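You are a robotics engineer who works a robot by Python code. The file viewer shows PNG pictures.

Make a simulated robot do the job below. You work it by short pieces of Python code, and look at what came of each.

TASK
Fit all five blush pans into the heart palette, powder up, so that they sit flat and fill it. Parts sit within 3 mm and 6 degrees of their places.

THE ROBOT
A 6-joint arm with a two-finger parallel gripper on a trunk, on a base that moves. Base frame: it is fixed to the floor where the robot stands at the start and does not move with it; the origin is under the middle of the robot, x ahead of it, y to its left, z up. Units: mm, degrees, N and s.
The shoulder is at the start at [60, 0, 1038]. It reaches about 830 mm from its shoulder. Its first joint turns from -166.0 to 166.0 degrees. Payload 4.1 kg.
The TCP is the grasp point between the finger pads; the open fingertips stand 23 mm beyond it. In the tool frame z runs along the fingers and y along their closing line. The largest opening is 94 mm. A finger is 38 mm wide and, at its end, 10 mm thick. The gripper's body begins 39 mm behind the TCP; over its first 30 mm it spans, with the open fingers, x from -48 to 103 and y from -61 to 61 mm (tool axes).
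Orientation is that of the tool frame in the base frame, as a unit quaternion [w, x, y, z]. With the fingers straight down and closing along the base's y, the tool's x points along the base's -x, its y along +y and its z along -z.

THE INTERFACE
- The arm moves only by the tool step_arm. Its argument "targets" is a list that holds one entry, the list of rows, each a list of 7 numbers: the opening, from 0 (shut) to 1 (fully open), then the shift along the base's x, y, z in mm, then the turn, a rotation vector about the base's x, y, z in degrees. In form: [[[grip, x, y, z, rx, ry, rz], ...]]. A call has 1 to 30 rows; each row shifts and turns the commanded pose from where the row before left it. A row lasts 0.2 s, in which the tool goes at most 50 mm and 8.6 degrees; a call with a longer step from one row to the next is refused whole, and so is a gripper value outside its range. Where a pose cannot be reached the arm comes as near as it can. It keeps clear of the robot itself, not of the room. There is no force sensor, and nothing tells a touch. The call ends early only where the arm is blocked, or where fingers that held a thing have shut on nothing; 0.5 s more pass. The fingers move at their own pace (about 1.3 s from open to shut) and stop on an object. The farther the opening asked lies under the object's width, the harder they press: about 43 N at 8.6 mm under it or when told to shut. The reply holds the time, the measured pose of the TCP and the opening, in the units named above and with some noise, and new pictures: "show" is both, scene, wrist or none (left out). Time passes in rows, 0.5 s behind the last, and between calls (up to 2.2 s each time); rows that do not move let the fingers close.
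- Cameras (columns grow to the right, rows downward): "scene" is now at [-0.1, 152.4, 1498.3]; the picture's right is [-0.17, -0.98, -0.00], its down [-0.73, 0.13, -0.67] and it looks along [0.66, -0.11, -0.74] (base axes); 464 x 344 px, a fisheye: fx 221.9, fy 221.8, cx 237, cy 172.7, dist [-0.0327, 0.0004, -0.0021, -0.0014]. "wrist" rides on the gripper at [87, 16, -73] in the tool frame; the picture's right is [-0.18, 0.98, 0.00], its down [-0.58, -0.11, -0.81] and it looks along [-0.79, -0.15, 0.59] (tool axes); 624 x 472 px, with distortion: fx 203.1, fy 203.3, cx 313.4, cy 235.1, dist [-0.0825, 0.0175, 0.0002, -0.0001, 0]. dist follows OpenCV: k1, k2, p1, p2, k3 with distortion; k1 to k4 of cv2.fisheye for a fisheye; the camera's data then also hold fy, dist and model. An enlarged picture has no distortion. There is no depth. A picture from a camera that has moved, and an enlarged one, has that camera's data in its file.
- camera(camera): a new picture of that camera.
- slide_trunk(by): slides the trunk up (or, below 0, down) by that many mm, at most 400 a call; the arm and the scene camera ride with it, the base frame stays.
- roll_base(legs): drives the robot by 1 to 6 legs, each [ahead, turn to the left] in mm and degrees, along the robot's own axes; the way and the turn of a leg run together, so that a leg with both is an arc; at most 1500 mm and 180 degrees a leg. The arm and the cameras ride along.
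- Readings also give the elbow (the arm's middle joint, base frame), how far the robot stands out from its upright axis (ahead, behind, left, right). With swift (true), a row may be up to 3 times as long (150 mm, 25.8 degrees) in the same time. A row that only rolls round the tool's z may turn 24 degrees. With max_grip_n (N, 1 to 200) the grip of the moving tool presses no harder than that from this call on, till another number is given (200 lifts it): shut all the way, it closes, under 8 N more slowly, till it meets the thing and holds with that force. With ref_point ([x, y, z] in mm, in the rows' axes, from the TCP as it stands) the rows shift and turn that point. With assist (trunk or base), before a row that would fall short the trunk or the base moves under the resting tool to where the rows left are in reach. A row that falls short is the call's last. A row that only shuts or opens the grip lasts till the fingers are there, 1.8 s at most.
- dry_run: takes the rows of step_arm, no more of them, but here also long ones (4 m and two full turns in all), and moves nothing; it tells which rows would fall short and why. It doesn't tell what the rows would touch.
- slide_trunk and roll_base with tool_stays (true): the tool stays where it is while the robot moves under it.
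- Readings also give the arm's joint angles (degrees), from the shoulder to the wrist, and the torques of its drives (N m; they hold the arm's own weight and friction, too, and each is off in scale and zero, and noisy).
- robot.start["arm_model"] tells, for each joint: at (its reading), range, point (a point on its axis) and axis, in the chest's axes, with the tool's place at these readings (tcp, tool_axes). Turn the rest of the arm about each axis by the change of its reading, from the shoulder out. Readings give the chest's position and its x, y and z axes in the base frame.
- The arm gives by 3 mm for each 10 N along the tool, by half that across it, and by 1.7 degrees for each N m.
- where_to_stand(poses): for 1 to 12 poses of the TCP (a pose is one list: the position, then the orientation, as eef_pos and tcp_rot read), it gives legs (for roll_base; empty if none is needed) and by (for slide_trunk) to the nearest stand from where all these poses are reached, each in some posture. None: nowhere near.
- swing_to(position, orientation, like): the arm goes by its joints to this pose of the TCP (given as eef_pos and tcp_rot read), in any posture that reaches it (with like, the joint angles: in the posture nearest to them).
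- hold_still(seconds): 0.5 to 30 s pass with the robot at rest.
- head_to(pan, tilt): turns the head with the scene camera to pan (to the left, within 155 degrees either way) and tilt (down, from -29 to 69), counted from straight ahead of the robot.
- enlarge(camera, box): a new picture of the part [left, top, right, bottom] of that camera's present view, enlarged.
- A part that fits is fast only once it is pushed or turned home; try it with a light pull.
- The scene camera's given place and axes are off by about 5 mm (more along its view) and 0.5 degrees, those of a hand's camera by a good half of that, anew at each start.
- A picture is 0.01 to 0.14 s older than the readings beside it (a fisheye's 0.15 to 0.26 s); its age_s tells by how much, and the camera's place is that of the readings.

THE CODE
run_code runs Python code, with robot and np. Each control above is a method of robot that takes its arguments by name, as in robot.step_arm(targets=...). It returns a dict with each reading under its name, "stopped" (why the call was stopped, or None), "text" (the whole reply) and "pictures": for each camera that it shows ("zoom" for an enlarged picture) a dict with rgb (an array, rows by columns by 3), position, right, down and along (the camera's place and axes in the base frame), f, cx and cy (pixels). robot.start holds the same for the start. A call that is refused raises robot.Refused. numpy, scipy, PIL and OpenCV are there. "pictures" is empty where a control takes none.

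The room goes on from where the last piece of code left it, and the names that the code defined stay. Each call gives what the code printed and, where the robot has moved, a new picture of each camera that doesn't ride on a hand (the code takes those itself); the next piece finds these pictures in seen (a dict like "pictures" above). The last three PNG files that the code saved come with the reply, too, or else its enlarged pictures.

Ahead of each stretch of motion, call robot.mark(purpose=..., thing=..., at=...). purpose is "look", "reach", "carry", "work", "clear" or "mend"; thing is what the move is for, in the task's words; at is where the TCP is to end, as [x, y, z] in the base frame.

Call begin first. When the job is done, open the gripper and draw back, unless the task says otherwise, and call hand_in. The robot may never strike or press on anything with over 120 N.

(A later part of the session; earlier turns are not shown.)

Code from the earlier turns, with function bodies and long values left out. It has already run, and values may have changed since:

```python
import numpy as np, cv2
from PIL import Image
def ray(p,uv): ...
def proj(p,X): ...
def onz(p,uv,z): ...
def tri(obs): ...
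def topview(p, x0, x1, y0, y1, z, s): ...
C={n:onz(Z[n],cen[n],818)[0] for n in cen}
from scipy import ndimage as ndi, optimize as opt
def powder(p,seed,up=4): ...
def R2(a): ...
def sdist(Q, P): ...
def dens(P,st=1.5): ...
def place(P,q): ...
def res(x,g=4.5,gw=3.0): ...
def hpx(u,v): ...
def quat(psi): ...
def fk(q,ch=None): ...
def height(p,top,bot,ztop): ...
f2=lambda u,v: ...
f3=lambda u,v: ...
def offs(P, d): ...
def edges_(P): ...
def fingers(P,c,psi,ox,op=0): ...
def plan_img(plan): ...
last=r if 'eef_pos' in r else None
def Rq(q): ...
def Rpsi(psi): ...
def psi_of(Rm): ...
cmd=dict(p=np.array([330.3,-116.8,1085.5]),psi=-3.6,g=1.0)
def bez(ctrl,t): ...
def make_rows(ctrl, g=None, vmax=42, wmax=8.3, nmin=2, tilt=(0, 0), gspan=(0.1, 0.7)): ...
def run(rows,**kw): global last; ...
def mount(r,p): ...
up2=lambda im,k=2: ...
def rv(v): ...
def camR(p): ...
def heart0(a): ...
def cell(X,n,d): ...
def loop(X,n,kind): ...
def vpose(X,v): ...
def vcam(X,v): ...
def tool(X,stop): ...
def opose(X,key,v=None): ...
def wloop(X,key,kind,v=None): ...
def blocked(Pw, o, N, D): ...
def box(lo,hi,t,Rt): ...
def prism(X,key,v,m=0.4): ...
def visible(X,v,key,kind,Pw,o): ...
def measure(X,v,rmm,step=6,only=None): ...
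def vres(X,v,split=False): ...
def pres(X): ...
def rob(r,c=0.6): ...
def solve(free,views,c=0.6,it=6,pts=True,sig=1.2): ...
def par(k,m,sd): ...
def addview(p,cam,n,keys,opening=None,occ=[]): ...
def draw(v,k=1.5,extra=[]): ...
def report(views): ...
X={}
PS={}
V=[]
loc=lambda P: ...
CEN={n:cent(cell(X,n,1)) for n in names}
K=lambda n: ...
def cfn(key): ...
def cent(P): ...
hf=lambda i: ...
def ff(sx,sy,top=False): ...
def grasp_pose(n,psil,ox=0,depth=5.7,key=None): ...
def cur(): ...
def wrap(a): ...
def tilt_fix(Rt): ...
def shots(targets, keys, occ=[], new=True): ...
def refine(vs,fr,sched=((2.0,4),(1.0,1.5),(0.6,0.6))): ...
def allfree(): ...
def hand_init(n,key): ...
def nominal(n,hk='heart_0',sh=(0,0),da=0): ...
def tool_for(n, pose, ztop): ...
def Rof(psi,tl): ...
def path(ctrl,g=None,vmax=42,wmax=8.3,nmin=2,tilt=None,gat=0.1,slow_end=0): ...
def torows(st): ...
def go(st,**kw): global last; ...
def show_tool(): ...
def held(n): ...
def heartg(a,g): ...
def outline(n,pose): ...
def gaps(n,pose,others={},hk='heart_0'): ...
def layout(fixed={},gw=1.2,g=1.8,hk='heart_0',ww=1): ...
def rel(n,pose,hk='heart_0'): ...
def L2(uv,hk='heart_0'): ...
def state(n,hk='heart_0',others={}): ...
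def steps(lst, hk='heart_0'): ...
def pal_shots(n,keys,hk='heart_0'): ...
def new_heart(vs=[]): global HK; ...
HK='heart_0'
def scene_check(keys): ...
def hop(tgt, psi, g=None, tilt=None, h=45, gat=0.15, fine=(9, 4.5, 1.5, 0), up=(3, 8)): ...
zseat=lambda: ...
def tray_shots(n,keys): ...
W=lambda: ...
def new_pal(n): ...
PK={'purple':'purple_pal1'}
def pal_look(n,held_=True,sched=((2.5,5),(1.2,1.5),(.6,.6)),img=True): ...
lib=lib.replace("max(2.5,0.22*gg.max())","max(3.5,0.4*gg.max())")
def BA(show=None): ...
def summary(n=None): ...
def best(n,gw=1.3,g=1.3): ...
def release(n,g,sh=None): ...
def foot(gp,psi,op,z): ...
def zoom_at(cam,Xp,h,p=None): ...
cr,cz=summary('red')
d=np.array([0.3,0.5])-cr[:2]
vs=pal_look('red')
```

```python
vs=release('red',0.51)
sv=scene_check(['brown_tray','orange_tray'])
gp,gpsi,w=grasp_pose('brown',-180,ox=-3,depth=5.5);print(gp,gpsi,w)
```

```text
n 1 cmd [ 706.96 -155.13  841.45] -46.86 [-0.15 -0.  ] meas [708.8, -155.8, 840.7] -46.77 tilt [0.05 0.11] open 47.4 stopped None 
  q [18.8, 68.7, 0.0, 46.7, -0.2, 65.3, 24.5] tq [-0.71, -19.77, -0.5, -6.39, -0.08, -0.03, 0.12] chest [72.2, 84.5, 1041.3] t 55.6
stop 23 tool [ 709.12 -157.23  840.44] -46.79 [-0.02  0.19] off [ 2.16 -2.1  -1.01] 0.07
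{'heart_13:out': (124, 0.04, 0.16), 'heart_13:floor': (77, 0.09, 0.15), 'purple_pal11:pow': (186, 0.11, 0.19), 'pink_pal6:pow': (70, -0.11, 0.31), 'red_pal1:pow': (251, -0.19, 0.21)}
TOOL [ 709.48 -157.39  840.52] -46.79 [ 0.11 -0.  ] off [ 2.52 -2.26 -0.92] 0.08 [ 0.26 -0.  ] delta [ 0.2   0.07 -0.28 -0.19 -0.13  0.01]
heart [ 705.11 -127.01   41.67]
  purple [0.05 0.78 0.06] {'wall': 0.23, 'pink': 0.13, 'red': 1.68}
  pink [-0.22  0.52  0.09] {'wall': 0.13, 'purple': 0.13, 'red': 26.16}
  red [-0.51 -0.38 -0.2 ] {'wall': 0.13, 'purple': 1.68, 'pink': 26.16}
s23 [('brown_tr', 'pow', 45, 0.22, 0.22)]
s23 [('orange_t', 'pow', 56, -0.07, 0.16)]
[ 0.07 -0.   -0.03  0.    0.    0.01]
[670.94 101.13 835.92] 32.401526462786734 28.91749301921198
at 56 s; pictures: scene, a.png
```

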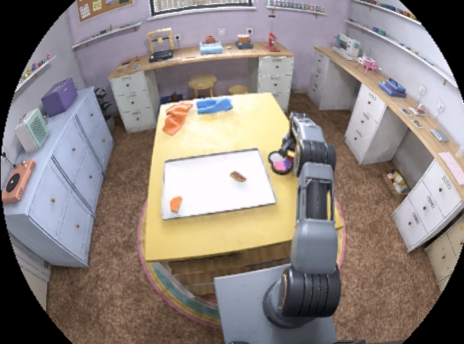

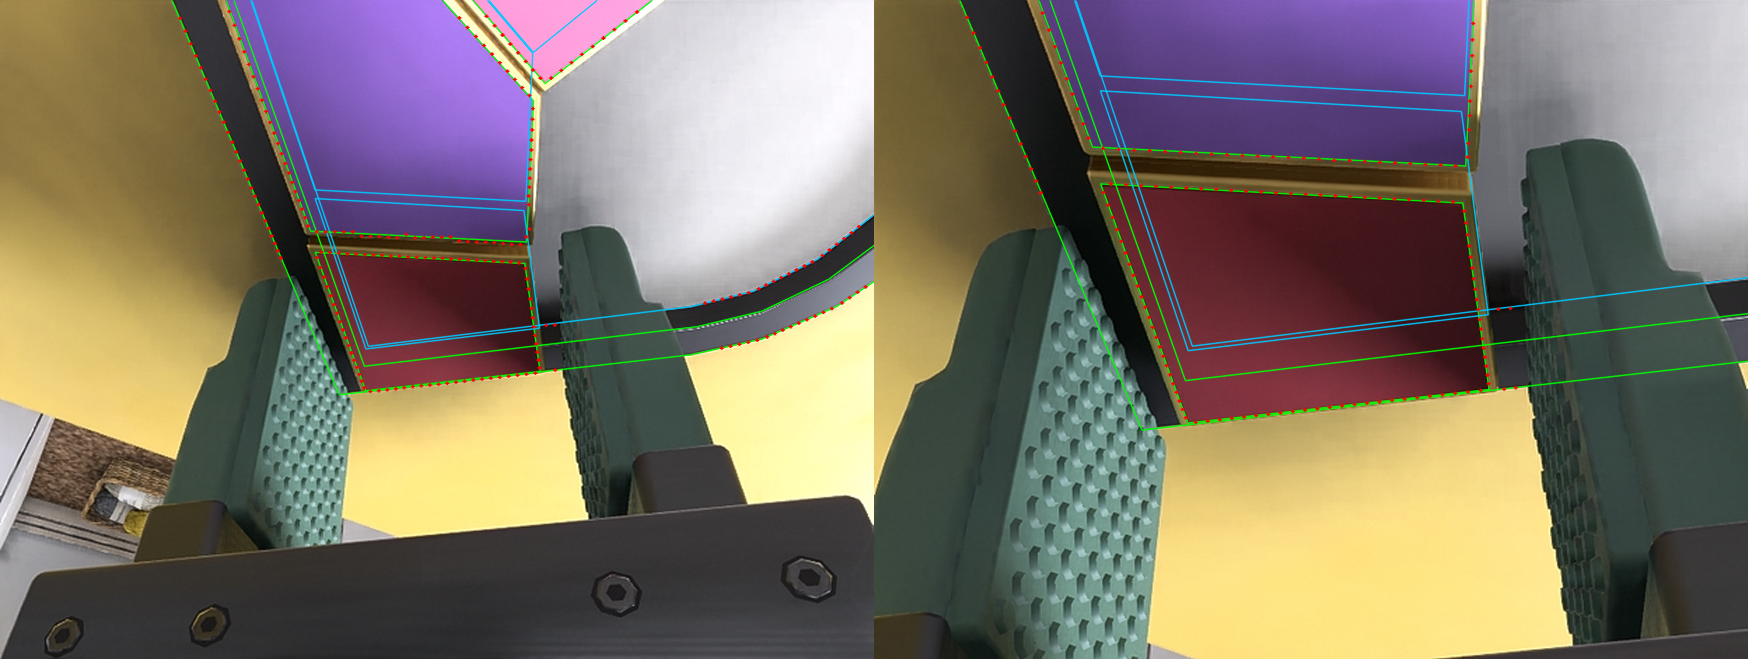

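```python
st=hop(gp-[2.4,-0.8,-1.6],gpsi,g=0.48,tilt=(0,0.1),h=28,fine=(14,7,2.5,0),up=(4,10),gat=0.3)
for a in st: a['g']=0.51
print(len(st),robot.dry_run(targets=[torows(st)])['text'])
robot.mark(purpose='reach',thing='brown blush pan',at=[float(v) for v in gp])
r=go(st)
vs=tray_shots('brown',['brown_tray'])
refine(vs,[W(),'brown_tray'],((3,8),(2,4),(1,1.5),(.6,.6)));report(vs)
sd=BA(['a','c','d','h','zt','zr','rb','bo','brown_tray']);report(vs)
show_tool();print(grasp_pose('brown',-180,ox=-3,depth=5.5))
ps=robot.camera(camera='scene')['pictures']['scene'];zh=zoom_at('scene',C['heart'],20,ps)
Image.fromarray(np.hstack([draw(v,1.4) for v in vs[:2]])).save('a.png');Image.fromarray(up2(zh['rgb'])).save('b.png')
```

```text
18 every row is in reach
n 18 cmd [668.54 101.93 837.52] 32.4 [0.  0.1] meas [671.3, 100.7, 836.5] 32.52 tilt [-0.11 -0.03] open 47.4 stopped None 
  q [-5.7, 51.5, 0.0, 81.0, 0.0, 48.3, -30.4] tq [-0.33, -17.49, -0.49, -5.65, -0.09, -0.05, 0.1] chest [72.3, 84.6, 1041.3] t 59.6
stop 24 tool [671.14 100.9  836.07] 32.47 [-0.06 -0.06] off [ 2.6  -1.03 -1.45] 0.07
w24 [('brown_tr', 'pow', 98, -0.01, 0.1), ('brown_tr', 'bot', 23, -0.19, 0.19)]
w24 [('brown_tr', 'pow', 110, 0.12, 0.15), ('brown_tr', 'bot', 9, 0.07, 0.11)]
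{'a': [72.2], 'c': [0.44], 'd': [1.44], 'h': [14.36], 'zt': [818.59], 'zr': [813.86], 'rb': [4.19, 1.55], 'bo': [90.09, -6.61], 'brown_tray': [668.9, 98.72, 212.15]}
w24 [('brown_tr', 'pow', 98, -0.05, 0.07), ('brown_tr', 'bot', 23, -0.1, 0.1)]
w24 [('brown_tr', 'pow', 110, 0.07, 0.1), ('brown_tr', 'bot', 9, 0.01, 0.03)]
TOOL [671.26 100.69 836.06] 32.5 [-0.08 -0.05] off [ 2.72 -1.24 -1.46] 0.1 [-0.08 -0.15] delta [ 0.15 -0.25  0.    0.01  0.01  0.03]
(array([670.91, 101.15, 835.87]), np.float64(32.15450368606912), np.float64(29.11546463722484))
at 60 s; pictures: scene, a.png, b.png
```

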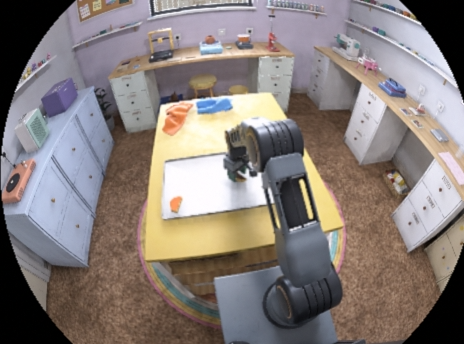

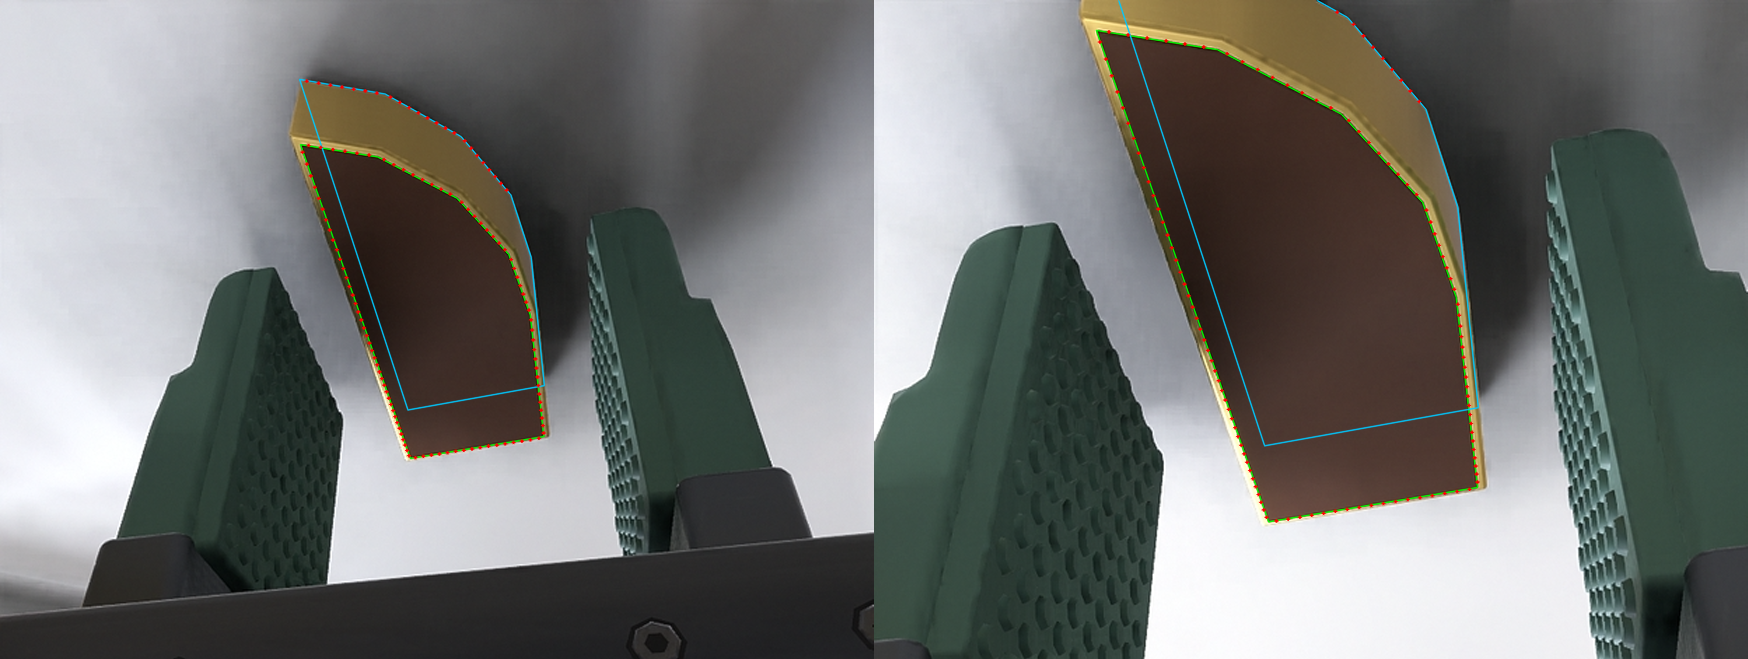

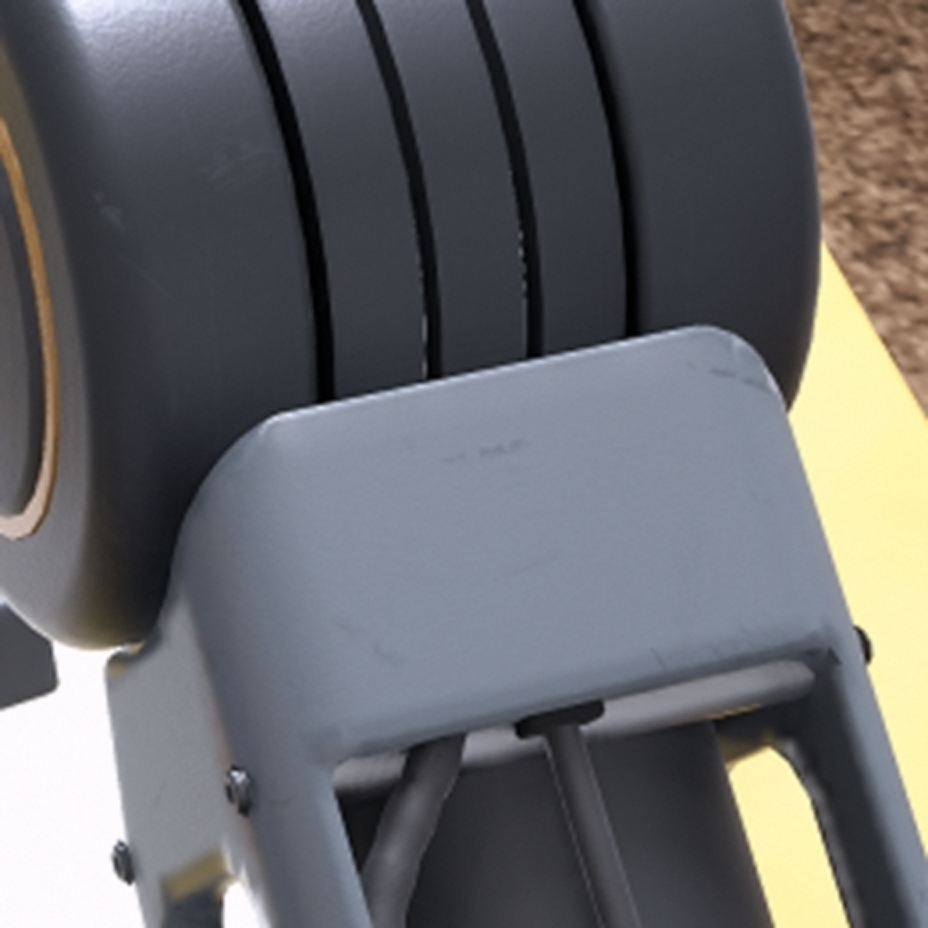

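```python
r=go([dict(cmd,g=0)],max_grip_n=18)
vs=tray_shots('brown',['brown_hand']);hand_init('brown','brown_tray')
sd=refine(vs,['brown_hand'],((3,8),(2,4),(1,1.5),(.6,.6)));report(vs);print(X['brown_hand'],sd)
Image.fromarray(np.hstack([draw(v,1.4) for v in vs[:2]])).save('a.png')
tp,Rp=tool_for('brown',nominal('brown',HK,sh=np.array([3.5,0.8])),zseat());ps_=psi_of(Rp);tl=np.degrees(Rp[:2,2]);print(tp,ps_,tl)
OFF=np.array([2.0,-0.2,-1.4])
st=hop(tp-OFF+[0,0,10.5],ps_,tilt=tl-[0.4,-0.15],h=24,fine=(12,6,2,0),up=(5,16))
print(len(st),robot.dry_run(targets=[torows(st)[:30]])['text'])
```

```text
n 1 cmd [668.54 101.93 837.52] 32.4 [0.  0.1] meas [671.2, 100.3, 836.5] 32.52 tilt [0.11 0.03] open 28.1 stopped None 
  q [-5.7, 51.4, 0.0, 81.3, -0.1, 47.9, -30.4] tq [-0.15, -16.8, -0.53, -5.28, -0.14, 0.03, 0.11] chest [72.2, 84.6, 1041.3] t 61.1
stop 25 tool [670.94 100.93 834.76] 32.63 [ 0.16 -0.13] off [ 2.39 -1.01 -2.76] 0.23
init [ -2.93  -0.7  -16.17   0.2    0.07 179.52]
w25 [('brown_ha', 'pow', 98, -0.07, 0.1), ('brown_ha', 'bot', 23, -0.1, 0.11)]
w25 [('brown_ha', 'pow', 110, 0.07, 0.08), ('brown_ha', 'bot', 8, 0.1, 0.1)]
[ -3.06  -1.09 -17.44  -0.01   0.14 179.76] {'brown_hand': array([0.08, 0.03, 0.12, 0.2 , 0.13, 0.08])}
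[ 743.79 -119.86  840.29] -138.11583856273614 [-0.1 -0.1]
29 every row is in reach
at 61 s; pictures: scene, a.png
```

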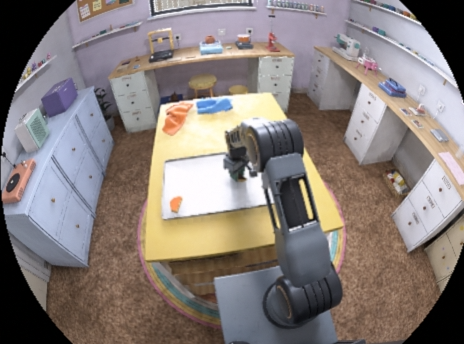

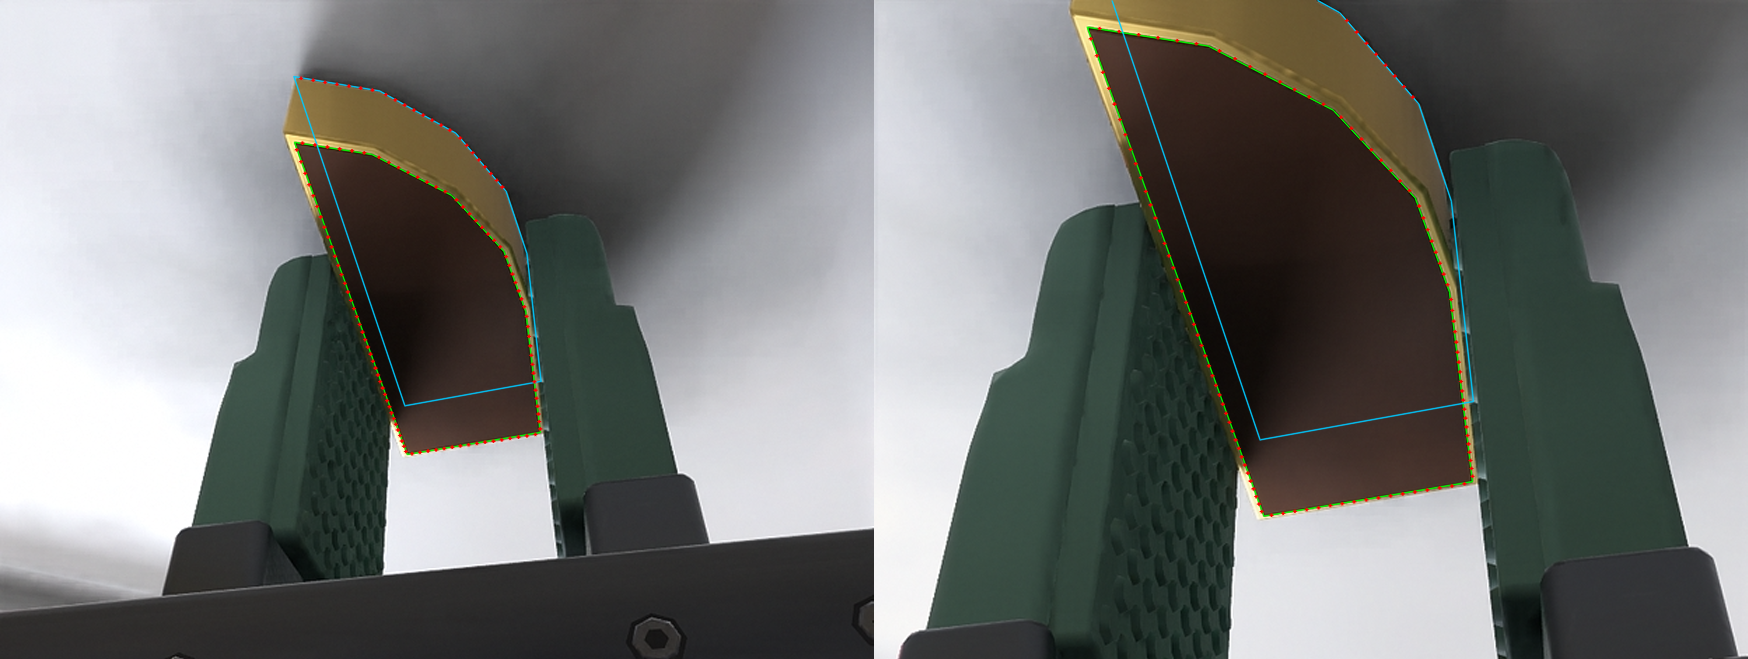

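```python
tp,Rp=tool_for('brown',nominal('brown',HK,sh=np.array([2.0,1.0])),zseat())
st=hop(tp-OFF+[0,0,20],ps_,tilt=tl-[0.4,-0.15],h=22,fine=(6,2,0),up=(5,16))
print(len(st),robot.dry_run(targets=[torows(st)])['text'])
robot.mark(purpose='carry',thing='brown blush pan',at=[float(v) for v in tool_for('brown',nominal('brown',HK),zseat())[0]])
r=go(st)
vs=pal_look('brown');b=best('brown')
Image.fromarray(np.vstack([np.hstack([draw(v,1.4) for v in vs[0:2]]),np.hstack([draw(v,1.4) for v in vs[2:4]])])).save('a.png')
```

```text
28 every row is in reach
n 28 cmd [ 740.54 -120.5   861.69] -138.12 [-0.5   0.05] meas [743.6, -121.5, 858.8] -138.06 tilt [ 0.04 -0.11] open 28.1 stopped None 
  q [14.6, 75.1, 0.0, 30.9, -0.3, 74.7, 119.8] tq [-0.12, -20.77, -0.47, -6.72, -0.09, -0.12, 0.06] chest [72.3, 84.6, 1041.3] t 67.0
stop 26 tool [ 744.49 -122.41  859.91] -137.85 [ 0.02 -0.05] off [ 3.95 -1.91 -1.78] 0.27
{'brown_hand:pow': (333, 0.01, 0.08), 'brown_hand:bot': (53, -0.03, 0.15), 'heart_14:in': (113, -0.03, 0.21), 'heart_14:out': (70, 0.23, 0.23), 'heart_14:floor': (58, -0.41, 0.41), 'pink_pal7:pow': (59, -0.11, 0.58), 'pink_pal7:bot': (39, 0.04, 0.12), 'red_pal2:pow': (99, -0.16, 0.25)}
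TOOL [ 744.61 -122.35  859.47] -137.86 [ 0.09 -0.09] off [ 4.07 -1.85 -2.22] 0.26 [ 0.58 -0.14] delta [ 0.04  0.1  -0.39 -0.04 -0.07 -0.01]
heart [ 704.86 -127.25   41.66]
  purple [0.39 0.97 0.12] {'wall': 0.27, 'pink': -1.32, 'red': 2.15}
  pink [-1.01 -0.02 -0.12] {'wall': -0.15, 'purple': -1.32, 'red': 25.64}
  red [-0.99 -0.46  0.  ] {'wall': -0.31, 'purple': 2.15, 'pink': 25.64}
HELD brown rel [ 2.95 -1.35  0.27] above seat 19.22 tilt [-0.29  0.13] tips over rim 22.83 {'wall': -2.52, 'purple': 4.48, 'pink': 27.23, 'red': 4.27} hand [ -3.09  -1.11 -17.4    0.17   0.12 179.78]
best [0.07 1.66 2.06] {'wall': 1.28, 'purple': 1.29, 'pink': 25.05, 'red': 1.17}
at 67 s; pictures: scene, a.png
```

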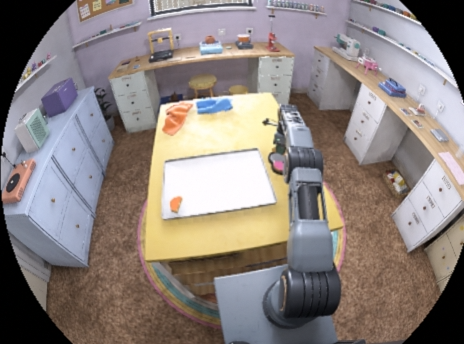

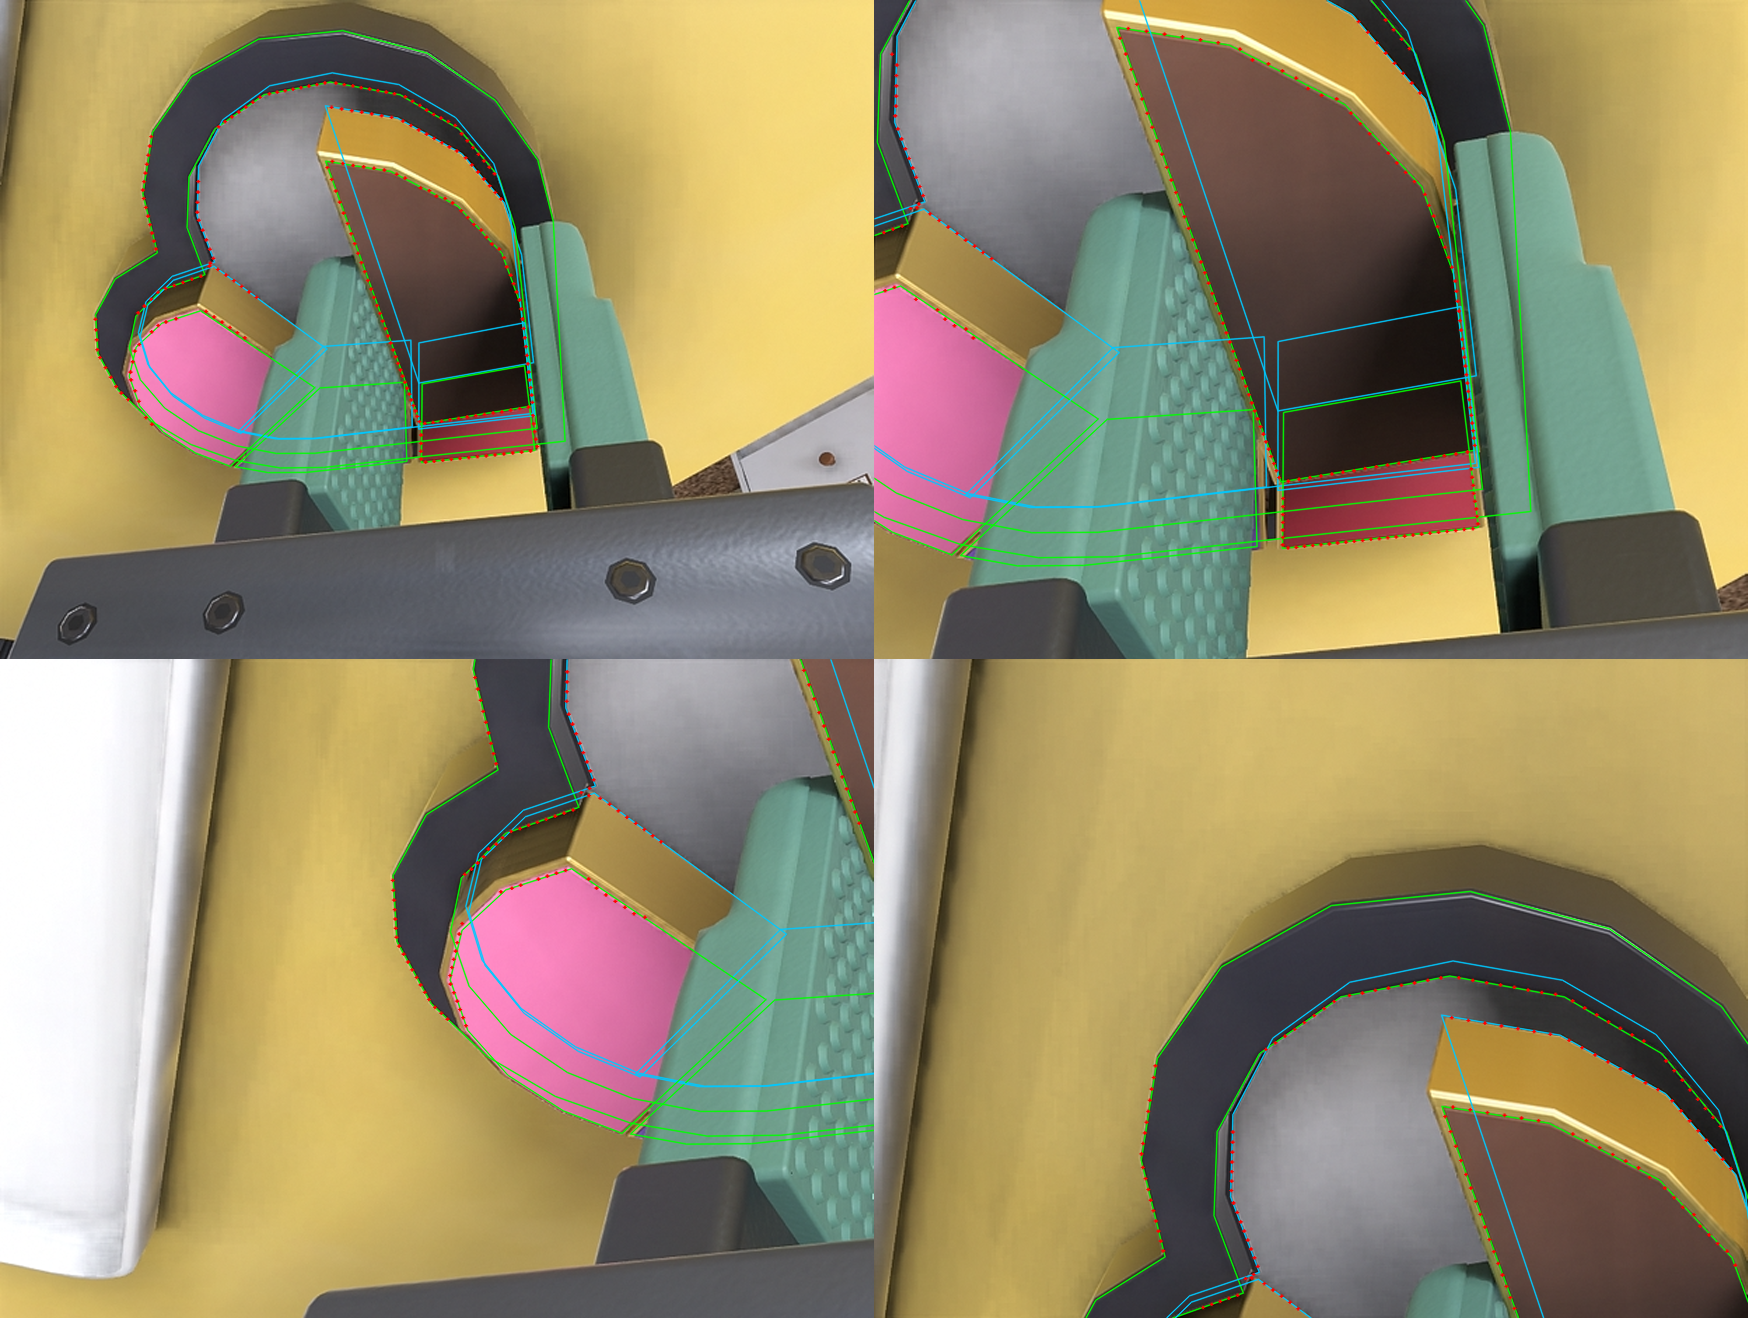

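```python
for v in vs: measure(X,v,1.5)
sd=BA()
for v in vs: measure(X,v,0.8)
sd=BA();report(vs);show_tool();cr,cz=summary('brown')
for k in X:
    if k.startswith('heart'): print(k,X[k])
zp=shots([(np.r_[nominal('pink',HK)[:2],820],34)],vs[0]['keys'],new=False)[0];measure(X,zp,1.0);report([zp])
Image.fromarray(draw(zp,2.4)).save('a.png')
```

```text
{'a': [72.24], 'c': [0.41], 'cf': [-0.35], 'd': [1.43], 'h': [14.37], 'zt': [818.6], 'zr': [813.94], 'dz': [0.06], 'depth': [5.49], 'wall': [8.39], 'wrist': [-1.12, 2.61, -0.38, 0.07, 0.08, 0.13]}
{'a': [72.24], 'c': [0.41], 'cf': [-0.36], 'd': [1.44], 'h': [14.37], 'zt': [818.6], 'zr': [813.93], 'dz': [0.06], 'depth': [5.49], 'wall': [8.39], 'wrist': [-1.12, 2.62, -0.38, 0.07, 0.08, 0.13]}
w26 [('brown_ha', 'pow', 84, -0.03, 0.13), ('brown_ha', 'bot', 22, 0.02, 0.07), ('heart_14', 'in', 47, 0.1, 0.21), ('heart_14', 'out', 24, 0.26, 0.26), ('heart_14', 'floor', 10, -0.04, 0.06), ('pink_pal', 'pow', 19, 0.03, 0.97), ('pink_pal', 'bot', 7, 0.08, 0.1), ('red_pal2', 'pow', 21, -0.3, 0.36)]
w26 [('brown_ha', 'pow', 110, 0.05, 0.09), ('brown_ha', 'bot', 8, 0.1, 0.1), ('heart_14', 'in', 6, -0.76, 0.76), ('heart_14', 'floor', 17, -0.35, 0.37), ('pink_pal', 'pow', 10, -0.14, 2.22), ('pink_pal', 'bot', 9, 0.07, 0.1), ('red_pal2', 'pow', 38, -0.15, 0.15)]
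w26 [('brown_ha', 'pow', 12, 0.08, 0.08), ('heart_14', 'in', 15, -0.29, 0.38), ('heart_14', 'out', 28, 0.17, 0.17), ('heart_14', 'floor', 14, -0.36, 0.36), ('pink_pal', 'pow', 33, 0.04, 0.56), ('pink_pal', 'bot', 9, -0.01, 0.17)]
w26 [('brown_ha', 'pow', 37, 0.02, 0.23), ('brown_ha', 'bot', 23, -0.04, 0.18), ('heart_14', 'in', 44, -0.1, 0.2), ('heart_14', 'out', 18, 0.27, 0.27), ('heart_14', 'floor', 17, -0.37, 0.37), ('pink_pal', 'bot', 6, 0.05, 0.09)]
w26 [('brown_ha', 'pow', 88, 0.05, 0.06), ('heart_14', 'out', 1, 0.14, 0.14), ('pink_pal', 'pow', 6, 0.13, 1.27), ('pink_pal', 'bot', 8, 0.03, 0.12), ('red_pal2', 'pow', 39, -0.02, 0.15)]
TOOL [ 744.62 -122.35  859.57] -137.86 [ 0.09 -0.09] off [ 4.08 -1.84 -2.12] 0.25 [ 0.58 -0.14] delta [ 0.05  0.1  -0.28 -0.05 -0.07 -0.01]
  purple [0.37 0.92 0.13] {'wall': 0.25, 'pink': -1.3, 'red': 2.12}
  pink [-1.09  0.04 -0.13] {'wall': -0.29, 'purple': -1.31, 'red': 25.75}
  red [-1.14 -0.47 -0.02] {'wall': -0.5, 'purple': 2.12, 'pink': 25.75}
HELD brown rel [ 2.82 -1.39  0.24] above seat 19.21 tilt [-0.23  0.12] tips over rim 22.88 {'wall': -2.45, 'purple': 4.34, 'pink': 27.29, 'red': 4.28} hand [ -2.97  -1.11 -17.49   0.12   0.08 179.75]
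heart_0 [ 704.66 -126.08   41.23]
heart_1 [ 704.58 -126.2    41.59]
heart_2 [ 704.33 -127.48   41.49]
heart_3 [ 705.23 -126.24   41.52]
heart_4 [ 704.38 -125.76   41.65]
heart_5 [ 704.95 -126.93   41.61]
heart_6 [ 705.08 -126.29   41.7 ]
heart_7 [ 705.09 -125.68   41.56]
heart_8 [ 705.17 -125.77   41.61]
heart_9 [ 705.09 -125.59   41.59]
heart_10 [ 704.9  -125.1    41.63]
heart_11 [ 705.45 -126.03   41.69]
heart_12 [ 706.24 -126.37   41.59]
heart_13 [ 704.95 -126.66   41.64]
heart_14 [ 704.85 -127.2    41.64]
stop 26 tool [ 744.62 -122.35  859.57] -137.86 [ 0.09 -0.09] off [ 4.08 -1.84 -2.12] 0.25
w26 [('heart_14', 'in', 8, -1.67, 1.67), ('heart_14', 'out', 22, 0.25, 0.25), ('pink_pal', 'pow', 45, 1.55, 2.27), ('pink_pal', 'bot', 2, -0.03, 0.1)]
at 67 s; pictures: a.png
```

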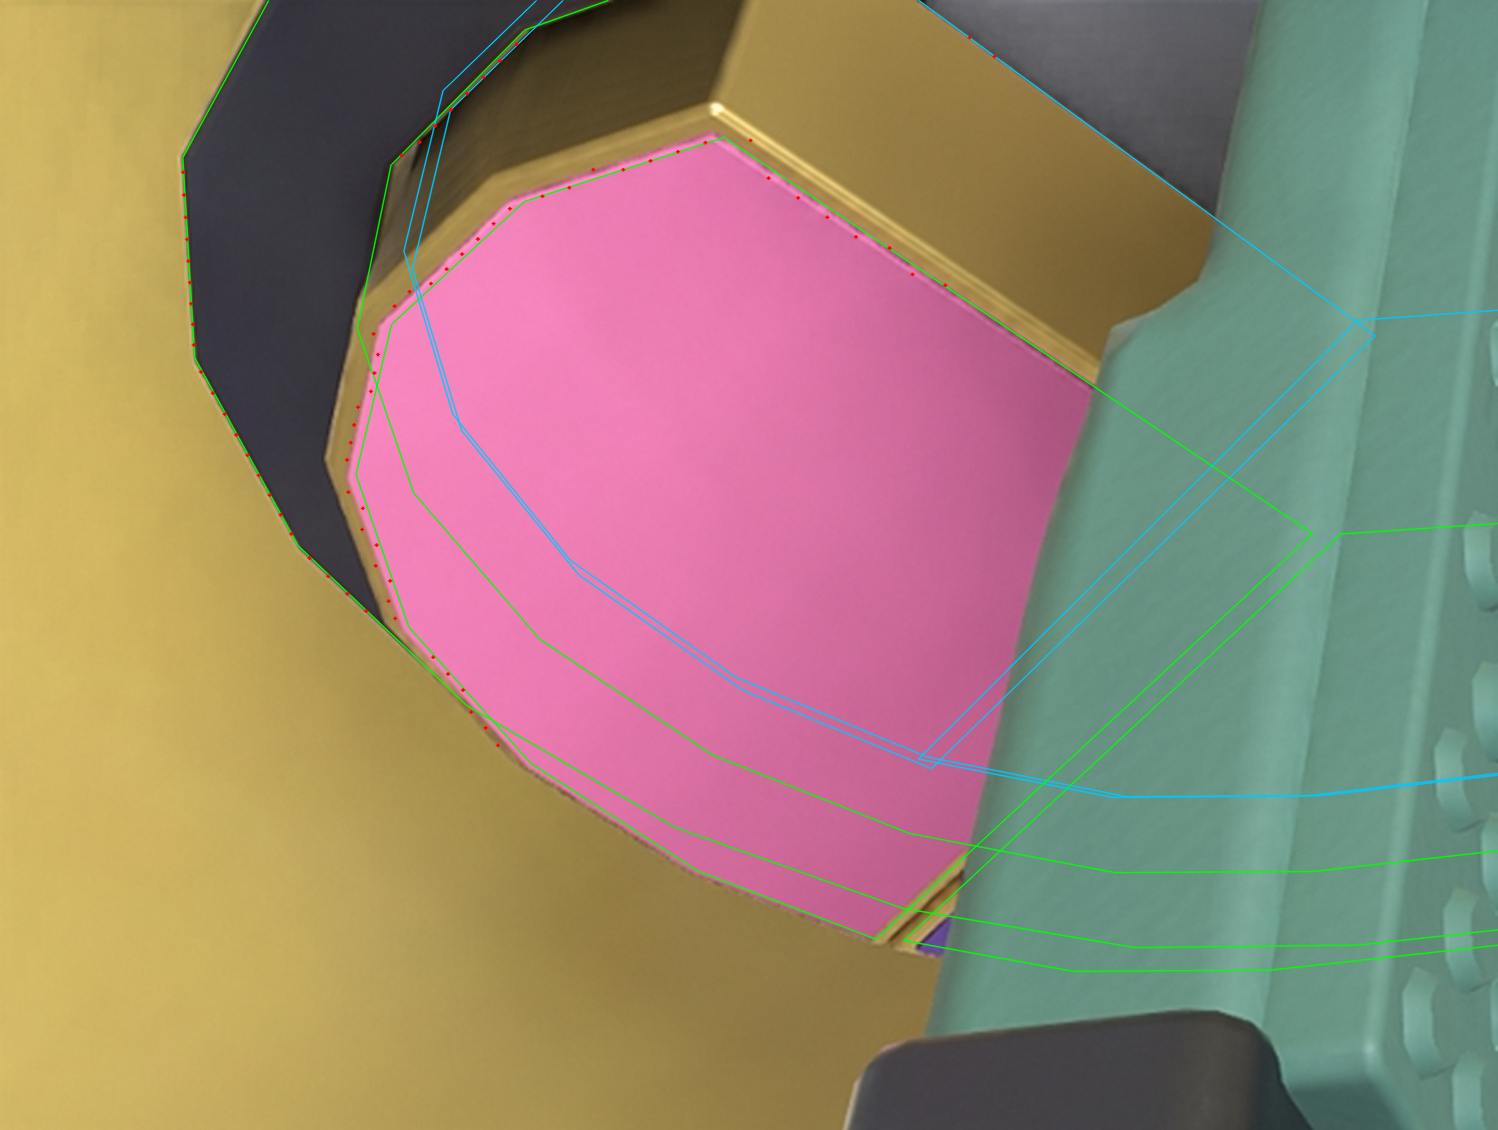

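```python
lib=lib.replace("dirc=gd-0.85*(gd@c0)*c0;","dirc=np.array([0,1.,-1]) if key.startswith('pink') else gd-(1.0 if key.startswith('purple') else 0.88)*(gd@c0)*c0;")
lib=lib.replace("def opose(X,key,v=None):\n    q=X[key]\n","def apose(key):\n    q=X[key]\n    if key in RELH:\n        hq=X[RELH[key]];q=np.r_[hq[:2]+R2(hq[2])@(CEN[key.split('_')[0]]+q[:2]),hq[2]+q[2]]\n    return q\ndef opose(X,key,v=None):\n    q=apose(key)\n")
RELH={};exec(lib)
for v in V:
    hk=[k for k in v['keys'] if k.startswith('heart')]
    for k in v['keys']:
        if '_pal' in k and k not in RELH:
            par(k,rel(k.split('_')[0],X[k],hk[0]),3);RELH[k]=hk[0]
for v in V:
    if v.get('obs'): measure(X,v,0.9)
sd=BA()
for k in sorted(RELH,key=lambda k:(k.split('_')[0],int(k.split('_pal')[1]))): print(k,X[k],sd[k])
report(vs+[zp])
```

```text
{'a': [72.27], 'c': [0.4], 'cf': [-0.36], 'd': [1.42], 'h': [14.36], 'zt': [818.55], 'zr': [813.92], 'dz': [-0.05], 'depth': [5.49], 'wall': [8.41], 'wrist': [-1.15, 2.64, -0.44, 0.07, 0.08, 0.14]}
pink_pal1 [-0.25  0.31  0.27] [0.13 0.07 0.1 ]
pink_pal2 [-0.45  0.13  0.17] [3. 3. 3.]
pink_pal3 [-0.39  0.35  0.25] [0.12 0.12 0.15]
pink_pal4 [-0.35  0.24  0.15] [0.12 0.12 0.16]
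pink_pal5 [-0.43  0.34  0.22] [0.13 0.14 0.18]
pink_pal6 [-0.38  0.29  0.19] [0.11 0.12 0.16]
pink_pal7 [-0.82  0.42  0.08] [0.14 0.11 0.17]
purple_pal1 [-0.53 -0.42 -0.19] [0.04 0.12 0.08]
purple_pal2 [-0.27 -0.05 -0.34] [0.09 0.08 0.09]
purple_pal3 [-0.25 -0.04 -0.33] [0.09 0.08 0.09]
purple_pal4 [-0.28 -0.73  0.12] [0.1  0.09 0.08]
purple_pal5 [-0.29 -0.74  0.12] [0.1  0.09 0.08]
purple_pal6 [-0.27 -0.7   0.14] [0.1  0.07 0.08]
purple_pal7 [-0.49 -0.79  0.11] [3. 3. 3.]
purple_pal8 [-0.54 -0.75  0.05] [0.06 0.15 0.14]
purple_pal9 [-0.15  0.43  0.19] [0.06 0.16 0.15]
purple_pal10 [-0.14  0.53  0.21] [0.06 0.18 0.17]
purple_pal11 [-0.12  0.52  0.19] [0.06 0.15 0.15]
purple_pal12 [0.37 0.92 0.13] [3. 3. 3.]
red_pal1 [-0.57 -0.67 -0.13] [0.08 0.17 0.16]
red_pal2 [-1.25 -0.4  -0.07] [0.28 0.11 0.36]
w26 [('brown_ha', 'pow', 85, 0.02, 0.15), ('brown_ha', 'bot', 22, 0.0, 0.08), ('heart_14', 'in', 47, 0.03, 0.2), ('heart_14', 'out', 24, 0.23, 0.23), ('heart_14', 'floor', 10, -0.03, 0.06), ('pink_pal', 'pow', 23, 0.16, 0.16), ('pink_pal', 'bot', 7, 0.07, 0.1), ('red_pal2', 'pow', 22, -0.24, 0.3)]
w26 [('brown_ha', 'pow', 110, 0.04, 0.09), ('brown_ha', 'bot', 8, 0.1, 0.1), ('heart_14', 'in', 6, -0.58, 0.75), ('heart_14', 'floor', 17, -0.32, 0.32), ('pink_pal', 'pow', 10, 0.04, 0.21), ('pink_pal', 'bot', 9, 0.09, 0.09), ('red_pal2', 'pow', 38, -0.14, 0.14)]
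w26 [('brown_ha', 'pow', 12, 0.08, 0.08), ('heart_14', 'in', 15, -0.08, 0.19), ('heart_14', 'out', 28, 0.06, 0.14), ('heart_14', 'floor', 14, -0.32, 0.32), ('pink_pal', 'pow', 40, 0.1, 0.14), ('pink_pal', 'bot', 9, 0.05, 0.13)]
w26 [('brown_ha', 'pow', 37, 0.04, 0.22), ('brown_ha', 'bot', 23, -0.06, 0.19), ('heart_14', 'in', 44, -0.05, 0.18), ('heart_14', 'out', 18, 0.28, 0.28), ('heart_14', 'floor', 17, -0.33, 0.33), ('pink_pal', 'bot', 6, 0.17, 0.17)]
w26 [('brown_ha', 'pow', 88, 0.03, 0.06), ('heart_14', 'out', 1, -0.1, 0.1), ('pink_pal', 'pow', 6, -0.01, 0.11), ('pink_pal', 'bot', 8, 0.08, 0.08), ('red_pal2', 'pow', 39, -0.02, 0.15)]
w26 [('heart_14', 'in', 8, -1.3, 1.3), ('heart_14', 'out', 22, 0.06, 0.1), ('pink_pal', 'pow', 46, -0.06, 0.21), ('pink_pal', 'bot', 2, 0.06, 0.1)]
at 67 s; pictures: none, as the robot has not moved
```

```python
ALIAS={}
lib=lib.replace("def apose(key):\n    q=X[key]\n","def apose(key):\n    q=X[ALIAS.get(key,key)]\n").replace("or k in v['keys'] or","or k in [ALIAS.get(a,a) for a in v['keys']] or").replace("if kind=='bot' and v['cam']=='scene': continue","if kind=='bot' and (v['cam']=='scene' or '_pal' in key): continue")
exec(lib)
def tie(n,a,b):
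    for i in range(a+1,b+1):
        k='%s_pal%d'%(n,i);ALIAS[k]='%s_pal%d'%(n,a);X.pop(k,None)
tie('pink',1,7);tie('purple',1,3);tie('purple',4,8);tie('purple',10,12);tie('red',1,2)
for v in V: v['obs']=[o for o in v.get('obs',[]) if not(o[1]=='bot' and '_pal' in o[0])]
sd=BA();sd=BA()
for k in sorted(RELH):
    if k in X: print(k,X[k],sd[k])
def new_pal(n,still=False):
    k=n+'_pal%d'%(int(PK[n].split('_pal')[1])+1);src=ALIAS.get(PK[n],PK[n])
    if still: ALIAS[k]=src
    else: par(k,X[src],[.4,.4,.4] if src in RELH else 2)
    RELH[k]=HK;PK[n]=k;return k
def others(): return {m:apose(k) for m,k in PK.items()}
def summary(n=None):
    oth=others()
    for m in oth: print(' ',m,rel(m,oth[m],HK),gaps(m,oth[m],{a:b for a,b in oth.items() if a!=m},HK))
    if n: return state(n,HK,oth)
def best(n,gw=1.3,g=1.3,fix=None):
    oth=others();Hh=wloop(X,HK,'in')[:,:2];D0=dens(loop(X,n,'top')[:,:2],4);O=[outline(m,q) for m,q in oth.items()];q0=nominal(n,HK)
    def f(x):
        D=place(D0,x);return np.concatenate([np.maximum(0,sdist(D,Hh)+gw)**3]+[np.maximum(0,g-sdist(D,P))**3 for P in O]+[[0 if fix is None else 30*(x[2]-q0[2]-fix)]])
    q=opt.least_squares(f,q0).x;print('best',rel(n,q,HK),gaps(n,q,oth,HK));return rel(n,q,HK)
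def pal_look(n,held_=True,sched=((2.5,5),(1.2,1.5),(.6,.6)),still=()):
    new_heart();keys=([n+'_hand'] if held_ else [])+[HK]+[new_pal(m,m in still) for m in list(PK)]
    Lh=wloop(X,HK,'in');pn=np.r_[nominal(n,HK)[:2],max(zseat(),last['eef_pos'][2]-18)]
    vs=shots([(pn,100),(pn,60),(Lh[14],58),(Lh[6],58),(Lh[0]*.7+Lh[10]*.3,58)],keys)
    sp=PS[W()].copy();PS[W()]=np.array([2,2,1.5,.12,.12,.4])
    refine(vs,[W()]+keys[:1]*held_,sched[:2]);PS[W()]=sp
    e=X[W()];t0_,_=cur();yaw=e[5];e[[0,1,5]]=0;t1_,_=cur();X[HK][:2]=t1_[:2]+R2(-yaw)@(X[HK][:2]-t0_[:2]);X[HK][2]-=yaw
    sd=refine(vs,[W()]+[k for k in keys if k in X],((1.2,1.5),(.8,.8),(.6,.6)))
    tot={}
    for v in vs:
        for o,r_ in zip(v['obs'],vres(X,v,True)): tot.setdefault((o[0],o[1]),[]).extend(r_)
    print({k[0]+':'+k[1]:(len(a),round(float(np.median(a)),2),round(float(np.median(np.abs(a))),2)) for k,a in tot.items()})
    show_tool();print('heart',X[HK]);summary(n if held_ else None)
    Image.fromarray(np.hstack([draw(v,1.4) for v in vs[:2]])).save('a.png')
    return vs
def release(n,g,sh=None):
    to,ya,_=held(n);t,_=cur();q=rel(n,[*to[:2],ya],HK)
    robot.mark(purpose='clear',thing=n+' blush pan',at=[float(v) for v in t])
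    st=steps([sh],HK) if sh is not None else []
    st.append(dict(st[-1] if st else cmd,g=g));go(st)
    par(n+'_pal0',q,3);PK[n]=n+'_pal0'
    return pal_look(n,False)
report(vs);show_tool();cr,cz=summary('brown');best('brown',fix=cr[2])
for sh in[(0,1),(0.2,1.5),(.3,2),(.3,2.5)]: print(sh,gaps('brown',nominal('brown',HK,sh,cr[2]),others(),HK))
```

```text
{'a': [72.33], 'c': [0.44], 'cf': [-0.35], 'd': [1.49], 'h': [14.36], 'zt': [818.61], 'zr': [813.69], 'dz': [0.25], 'depth': [5.49], 'wall': [8.39], 'wrist': [-1.12, 2.62, -0.28, 0.07, 0.07, 0.14]}
{'a': [72.33], 'c': [0.44], 'cf': [-0.35], 'd': [1.49], 'h': [14.36], 'zt': [818.61], 'zr': [813.68], 'dz': [0.26], 'depth': [5.49], 'wall': [8.4], 'wrist': [-1.12, 2.62, -0.27, 0.07, 0.07, 0.14]}
pink_pal1 [-0.51  0.23  0.24] [0.04 0.04 0.06]
purple_pal1 [-0.49 -0.09 -0.28] [0.03 0.05 0.05]
purple_pal10 [-0.13  0.52  0.25] [0.03 0.05 0.07]
purple_pal4 [-0.51 -0.73  0.1 ] [0.03 0.04 0.05]
purple_pal9 [-0.17  0.46  0.27] [0.04 0.06 0.08]
red_pal1 [-0.53 -0.53 -0.06] [0.05 0.06 0.1 ]
w26 [('brown_ha', 'pow', 85, -0.01, 0.14), ('brown_ha', 'bot', 22, -0.02, 0.09), ('heart_14', 'in', 47, 0.03, 0.21), ('heart_14', 'out', 24, 0.29, 0.29), ('heart_14', 'floor', 10, 0.07, 0.07), ('pink_pal', 'pow', 23, 0.15, 0.16), ('red_pal2', 'pow', 22, -0.21, 0.27)]
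w26 [('brown_ha', 'pow', 110, 0.06, 0.1), ('brown_ha', 'bot', 8, 0.13, 0.13), ('heart_14', 'in', 6, -0.7, 0.74), ('heart_14', 'floor', 17, -0.19, 0.21), ('pink_pal', 'pow', 10, 0.3, 0.3), ('red_pal2', 'pow', 38, 0.02, 0.18)]
w26 [('brown_ha', 'pow', 12, 0.09, 0.09), ('heart_14', 'in', 15, -0.06, 0.22), ('heart_14', 'out', 28, 0.18, 0.22), ('heart_14', 'floor', 14, -0.18, 0.18), ('pink_pal', 'pow', 40, 0.03, 0.12)]
w26 [('brown_ha', 'pow', 37, 0.06, 0.23), ('brown_ha', 'bot', 23, -0.11, 0.22), ('heart_14', 'in', 44, -0.06, 0.18), ('heart_14', 'out', 18, 0.42, 0.42), ('heart_14', 'floor', 17, -0.19, 0.19)]
w26 [('brown_ha', 'pow', 88, 0.05, 0.07), ('heart_14', 'out', 1, -0.79, 0.79), ('pink_pal', 'pow', 6, 0.32, 0.32), ('red_pal2', 'pow', 39, 0.14, 0.27)]
TOOL [ 744.61 -122.33  859.34] -137.86 [ 0.11 -0.01] off [ 4.07 -1.82 -2.36] 0.26 [ 0.61 -0.05] delta [ 0.01  0.02 -0.42  0.04 -0.09 -0.01]
  purple [-0.13  0.52  0.25] {'wall': 0.25, 'pink': 0.13, 'red': 1.62}
  pink [-0.51  0.23  0.24] {'wall': 0.28, 'purple': 0.13, 'red': 26.19}
  red [-0.53 -0.53 -0.06] {'wall': 0.18, 'purple': 1.62, 'pink': 26.19}
HELD brown rel [ 3.04 -1.36  0.24] above seat 19.21 tilt [-0.2  -0.08] tips over rim 22.9 {'wall': -2.56, 'purple': 4.71, 'pink': 27.53, 'red': 4.01} hand [ -3.04  -1.1  -17.32  -0.     0.12 179.75]
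best [-0.09  0.68  0.24] {'wall': 1.03, 'purple': 1.08, 'pink': 25.44, 'red': 1.05}
(0, 1) {'wall': 0.95, 'purple': 0.87, 'pink': 25.13, 'red': 1.16}
(0.2, 1.5) {'wall': 0.75, 'purple': 0.8, 'pink': 24.63, 'red': 1.39}
(0.3, 2) {'wall': 0.65, 'purple': 0.85, 'pink': 24.13, 'red': 1.53}
(0.3, 2.5) {'wall': 0.65, 'purple': 0.81, 'pink': 23.63, 'red': 1.57}
at 67 s; pictures: none, as the robot has not moved
```

```python
d=np.array([0.1,1.0])-cr[:2]
r=go(steps([[d[0]*.1,d[1]*.3,-2],[d[0]*.25,d[1]*.7,-5.5],[d[0]*.5,d[1]*.9,-8.5],[d[0]*.85,d[1],-10.5],[*d,-11.5]],HK))
vs=pal_look('brown',still=('pink','purple','red'));b=best('brown',fix=0.2)
```

```text
n 5 cmd [ 736.78 -120.69  850.19] -138.12 [-0.5   0.05] meas [741.8, -121.9, 849.3] -138.06 tilt [ 0.15 -0.07] open 28.1 stopped None 
  q [14.8, 74.3, 0.0, 34.3, -0.3, 72.1, 119.7] tq [-0.23, -20.81, -0.47, -6.46, -0.04, -0.07, 0.05] chest [72.2, 84.5, 1041.3] t 68.3
stop 27 tool [ 740.44 -122.61  849.76] -137.93 [ 0.03 -0.13] off [ 3.67 -1.92 -0.43] 0.19
{'brown_hand:pow': (323, 0.02, 0.07), 'brown_hand:bot': (56, 0.0, 0.15), 'heart_15:in': (105, -0.08, 0.24), 'heart_15:out': (69, 0.15, 0.15), 'heart_15:floor': (39, -0.29, 0.29), 'purple_pal13:pow': (12, -0.65, 0.65), 'pink_pal8:pow': (74, 0.15, 0.2), 'red_pal3:pow': (19, -0.38, 0.38)}
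TOOL [ 740.53 -122.61  849.23] -137.93 [ 0.08 -0.14] off [ 3.75 -1.92 -0.97] 0.19 [ 0.58 -0.18] delta [ 0.02  0.01 -0.47 -0.   -0.05  0.  ]
heart [ 704.15 -127.45   41.53]
  purple [-0.13  0.52  0.25] {'wall': 0.25, 'pink': 0.13, 'red': 1.62}
  pink [-0.51  0.23  0.24] {'wall': 0.28, 'purple': 0.13, 'red': 26.19}
  red [-0.53 -0.53 -0.06] {'wall': 0.18, 'purple': 1.62, 'pink': 26.19}
HELD brown rel [0.36 0.91 0.3 ] above seat 9.07 tilt [-0.16  0.08] tips over rim 12.79 {'wall': 0.6, 'purple': 1.21, 'pink': 25.25, 'red': 1.5} hand [ -3.03  -1.11 -17.34   0.01   0.09 179.76]
best [-0.09  0.67  0.2 ] {'wall': 1.03, 'purple': 1.08, 'pink': 25.43, 'red': 1.05}
at 68 s; pictures: scene, a.png
```

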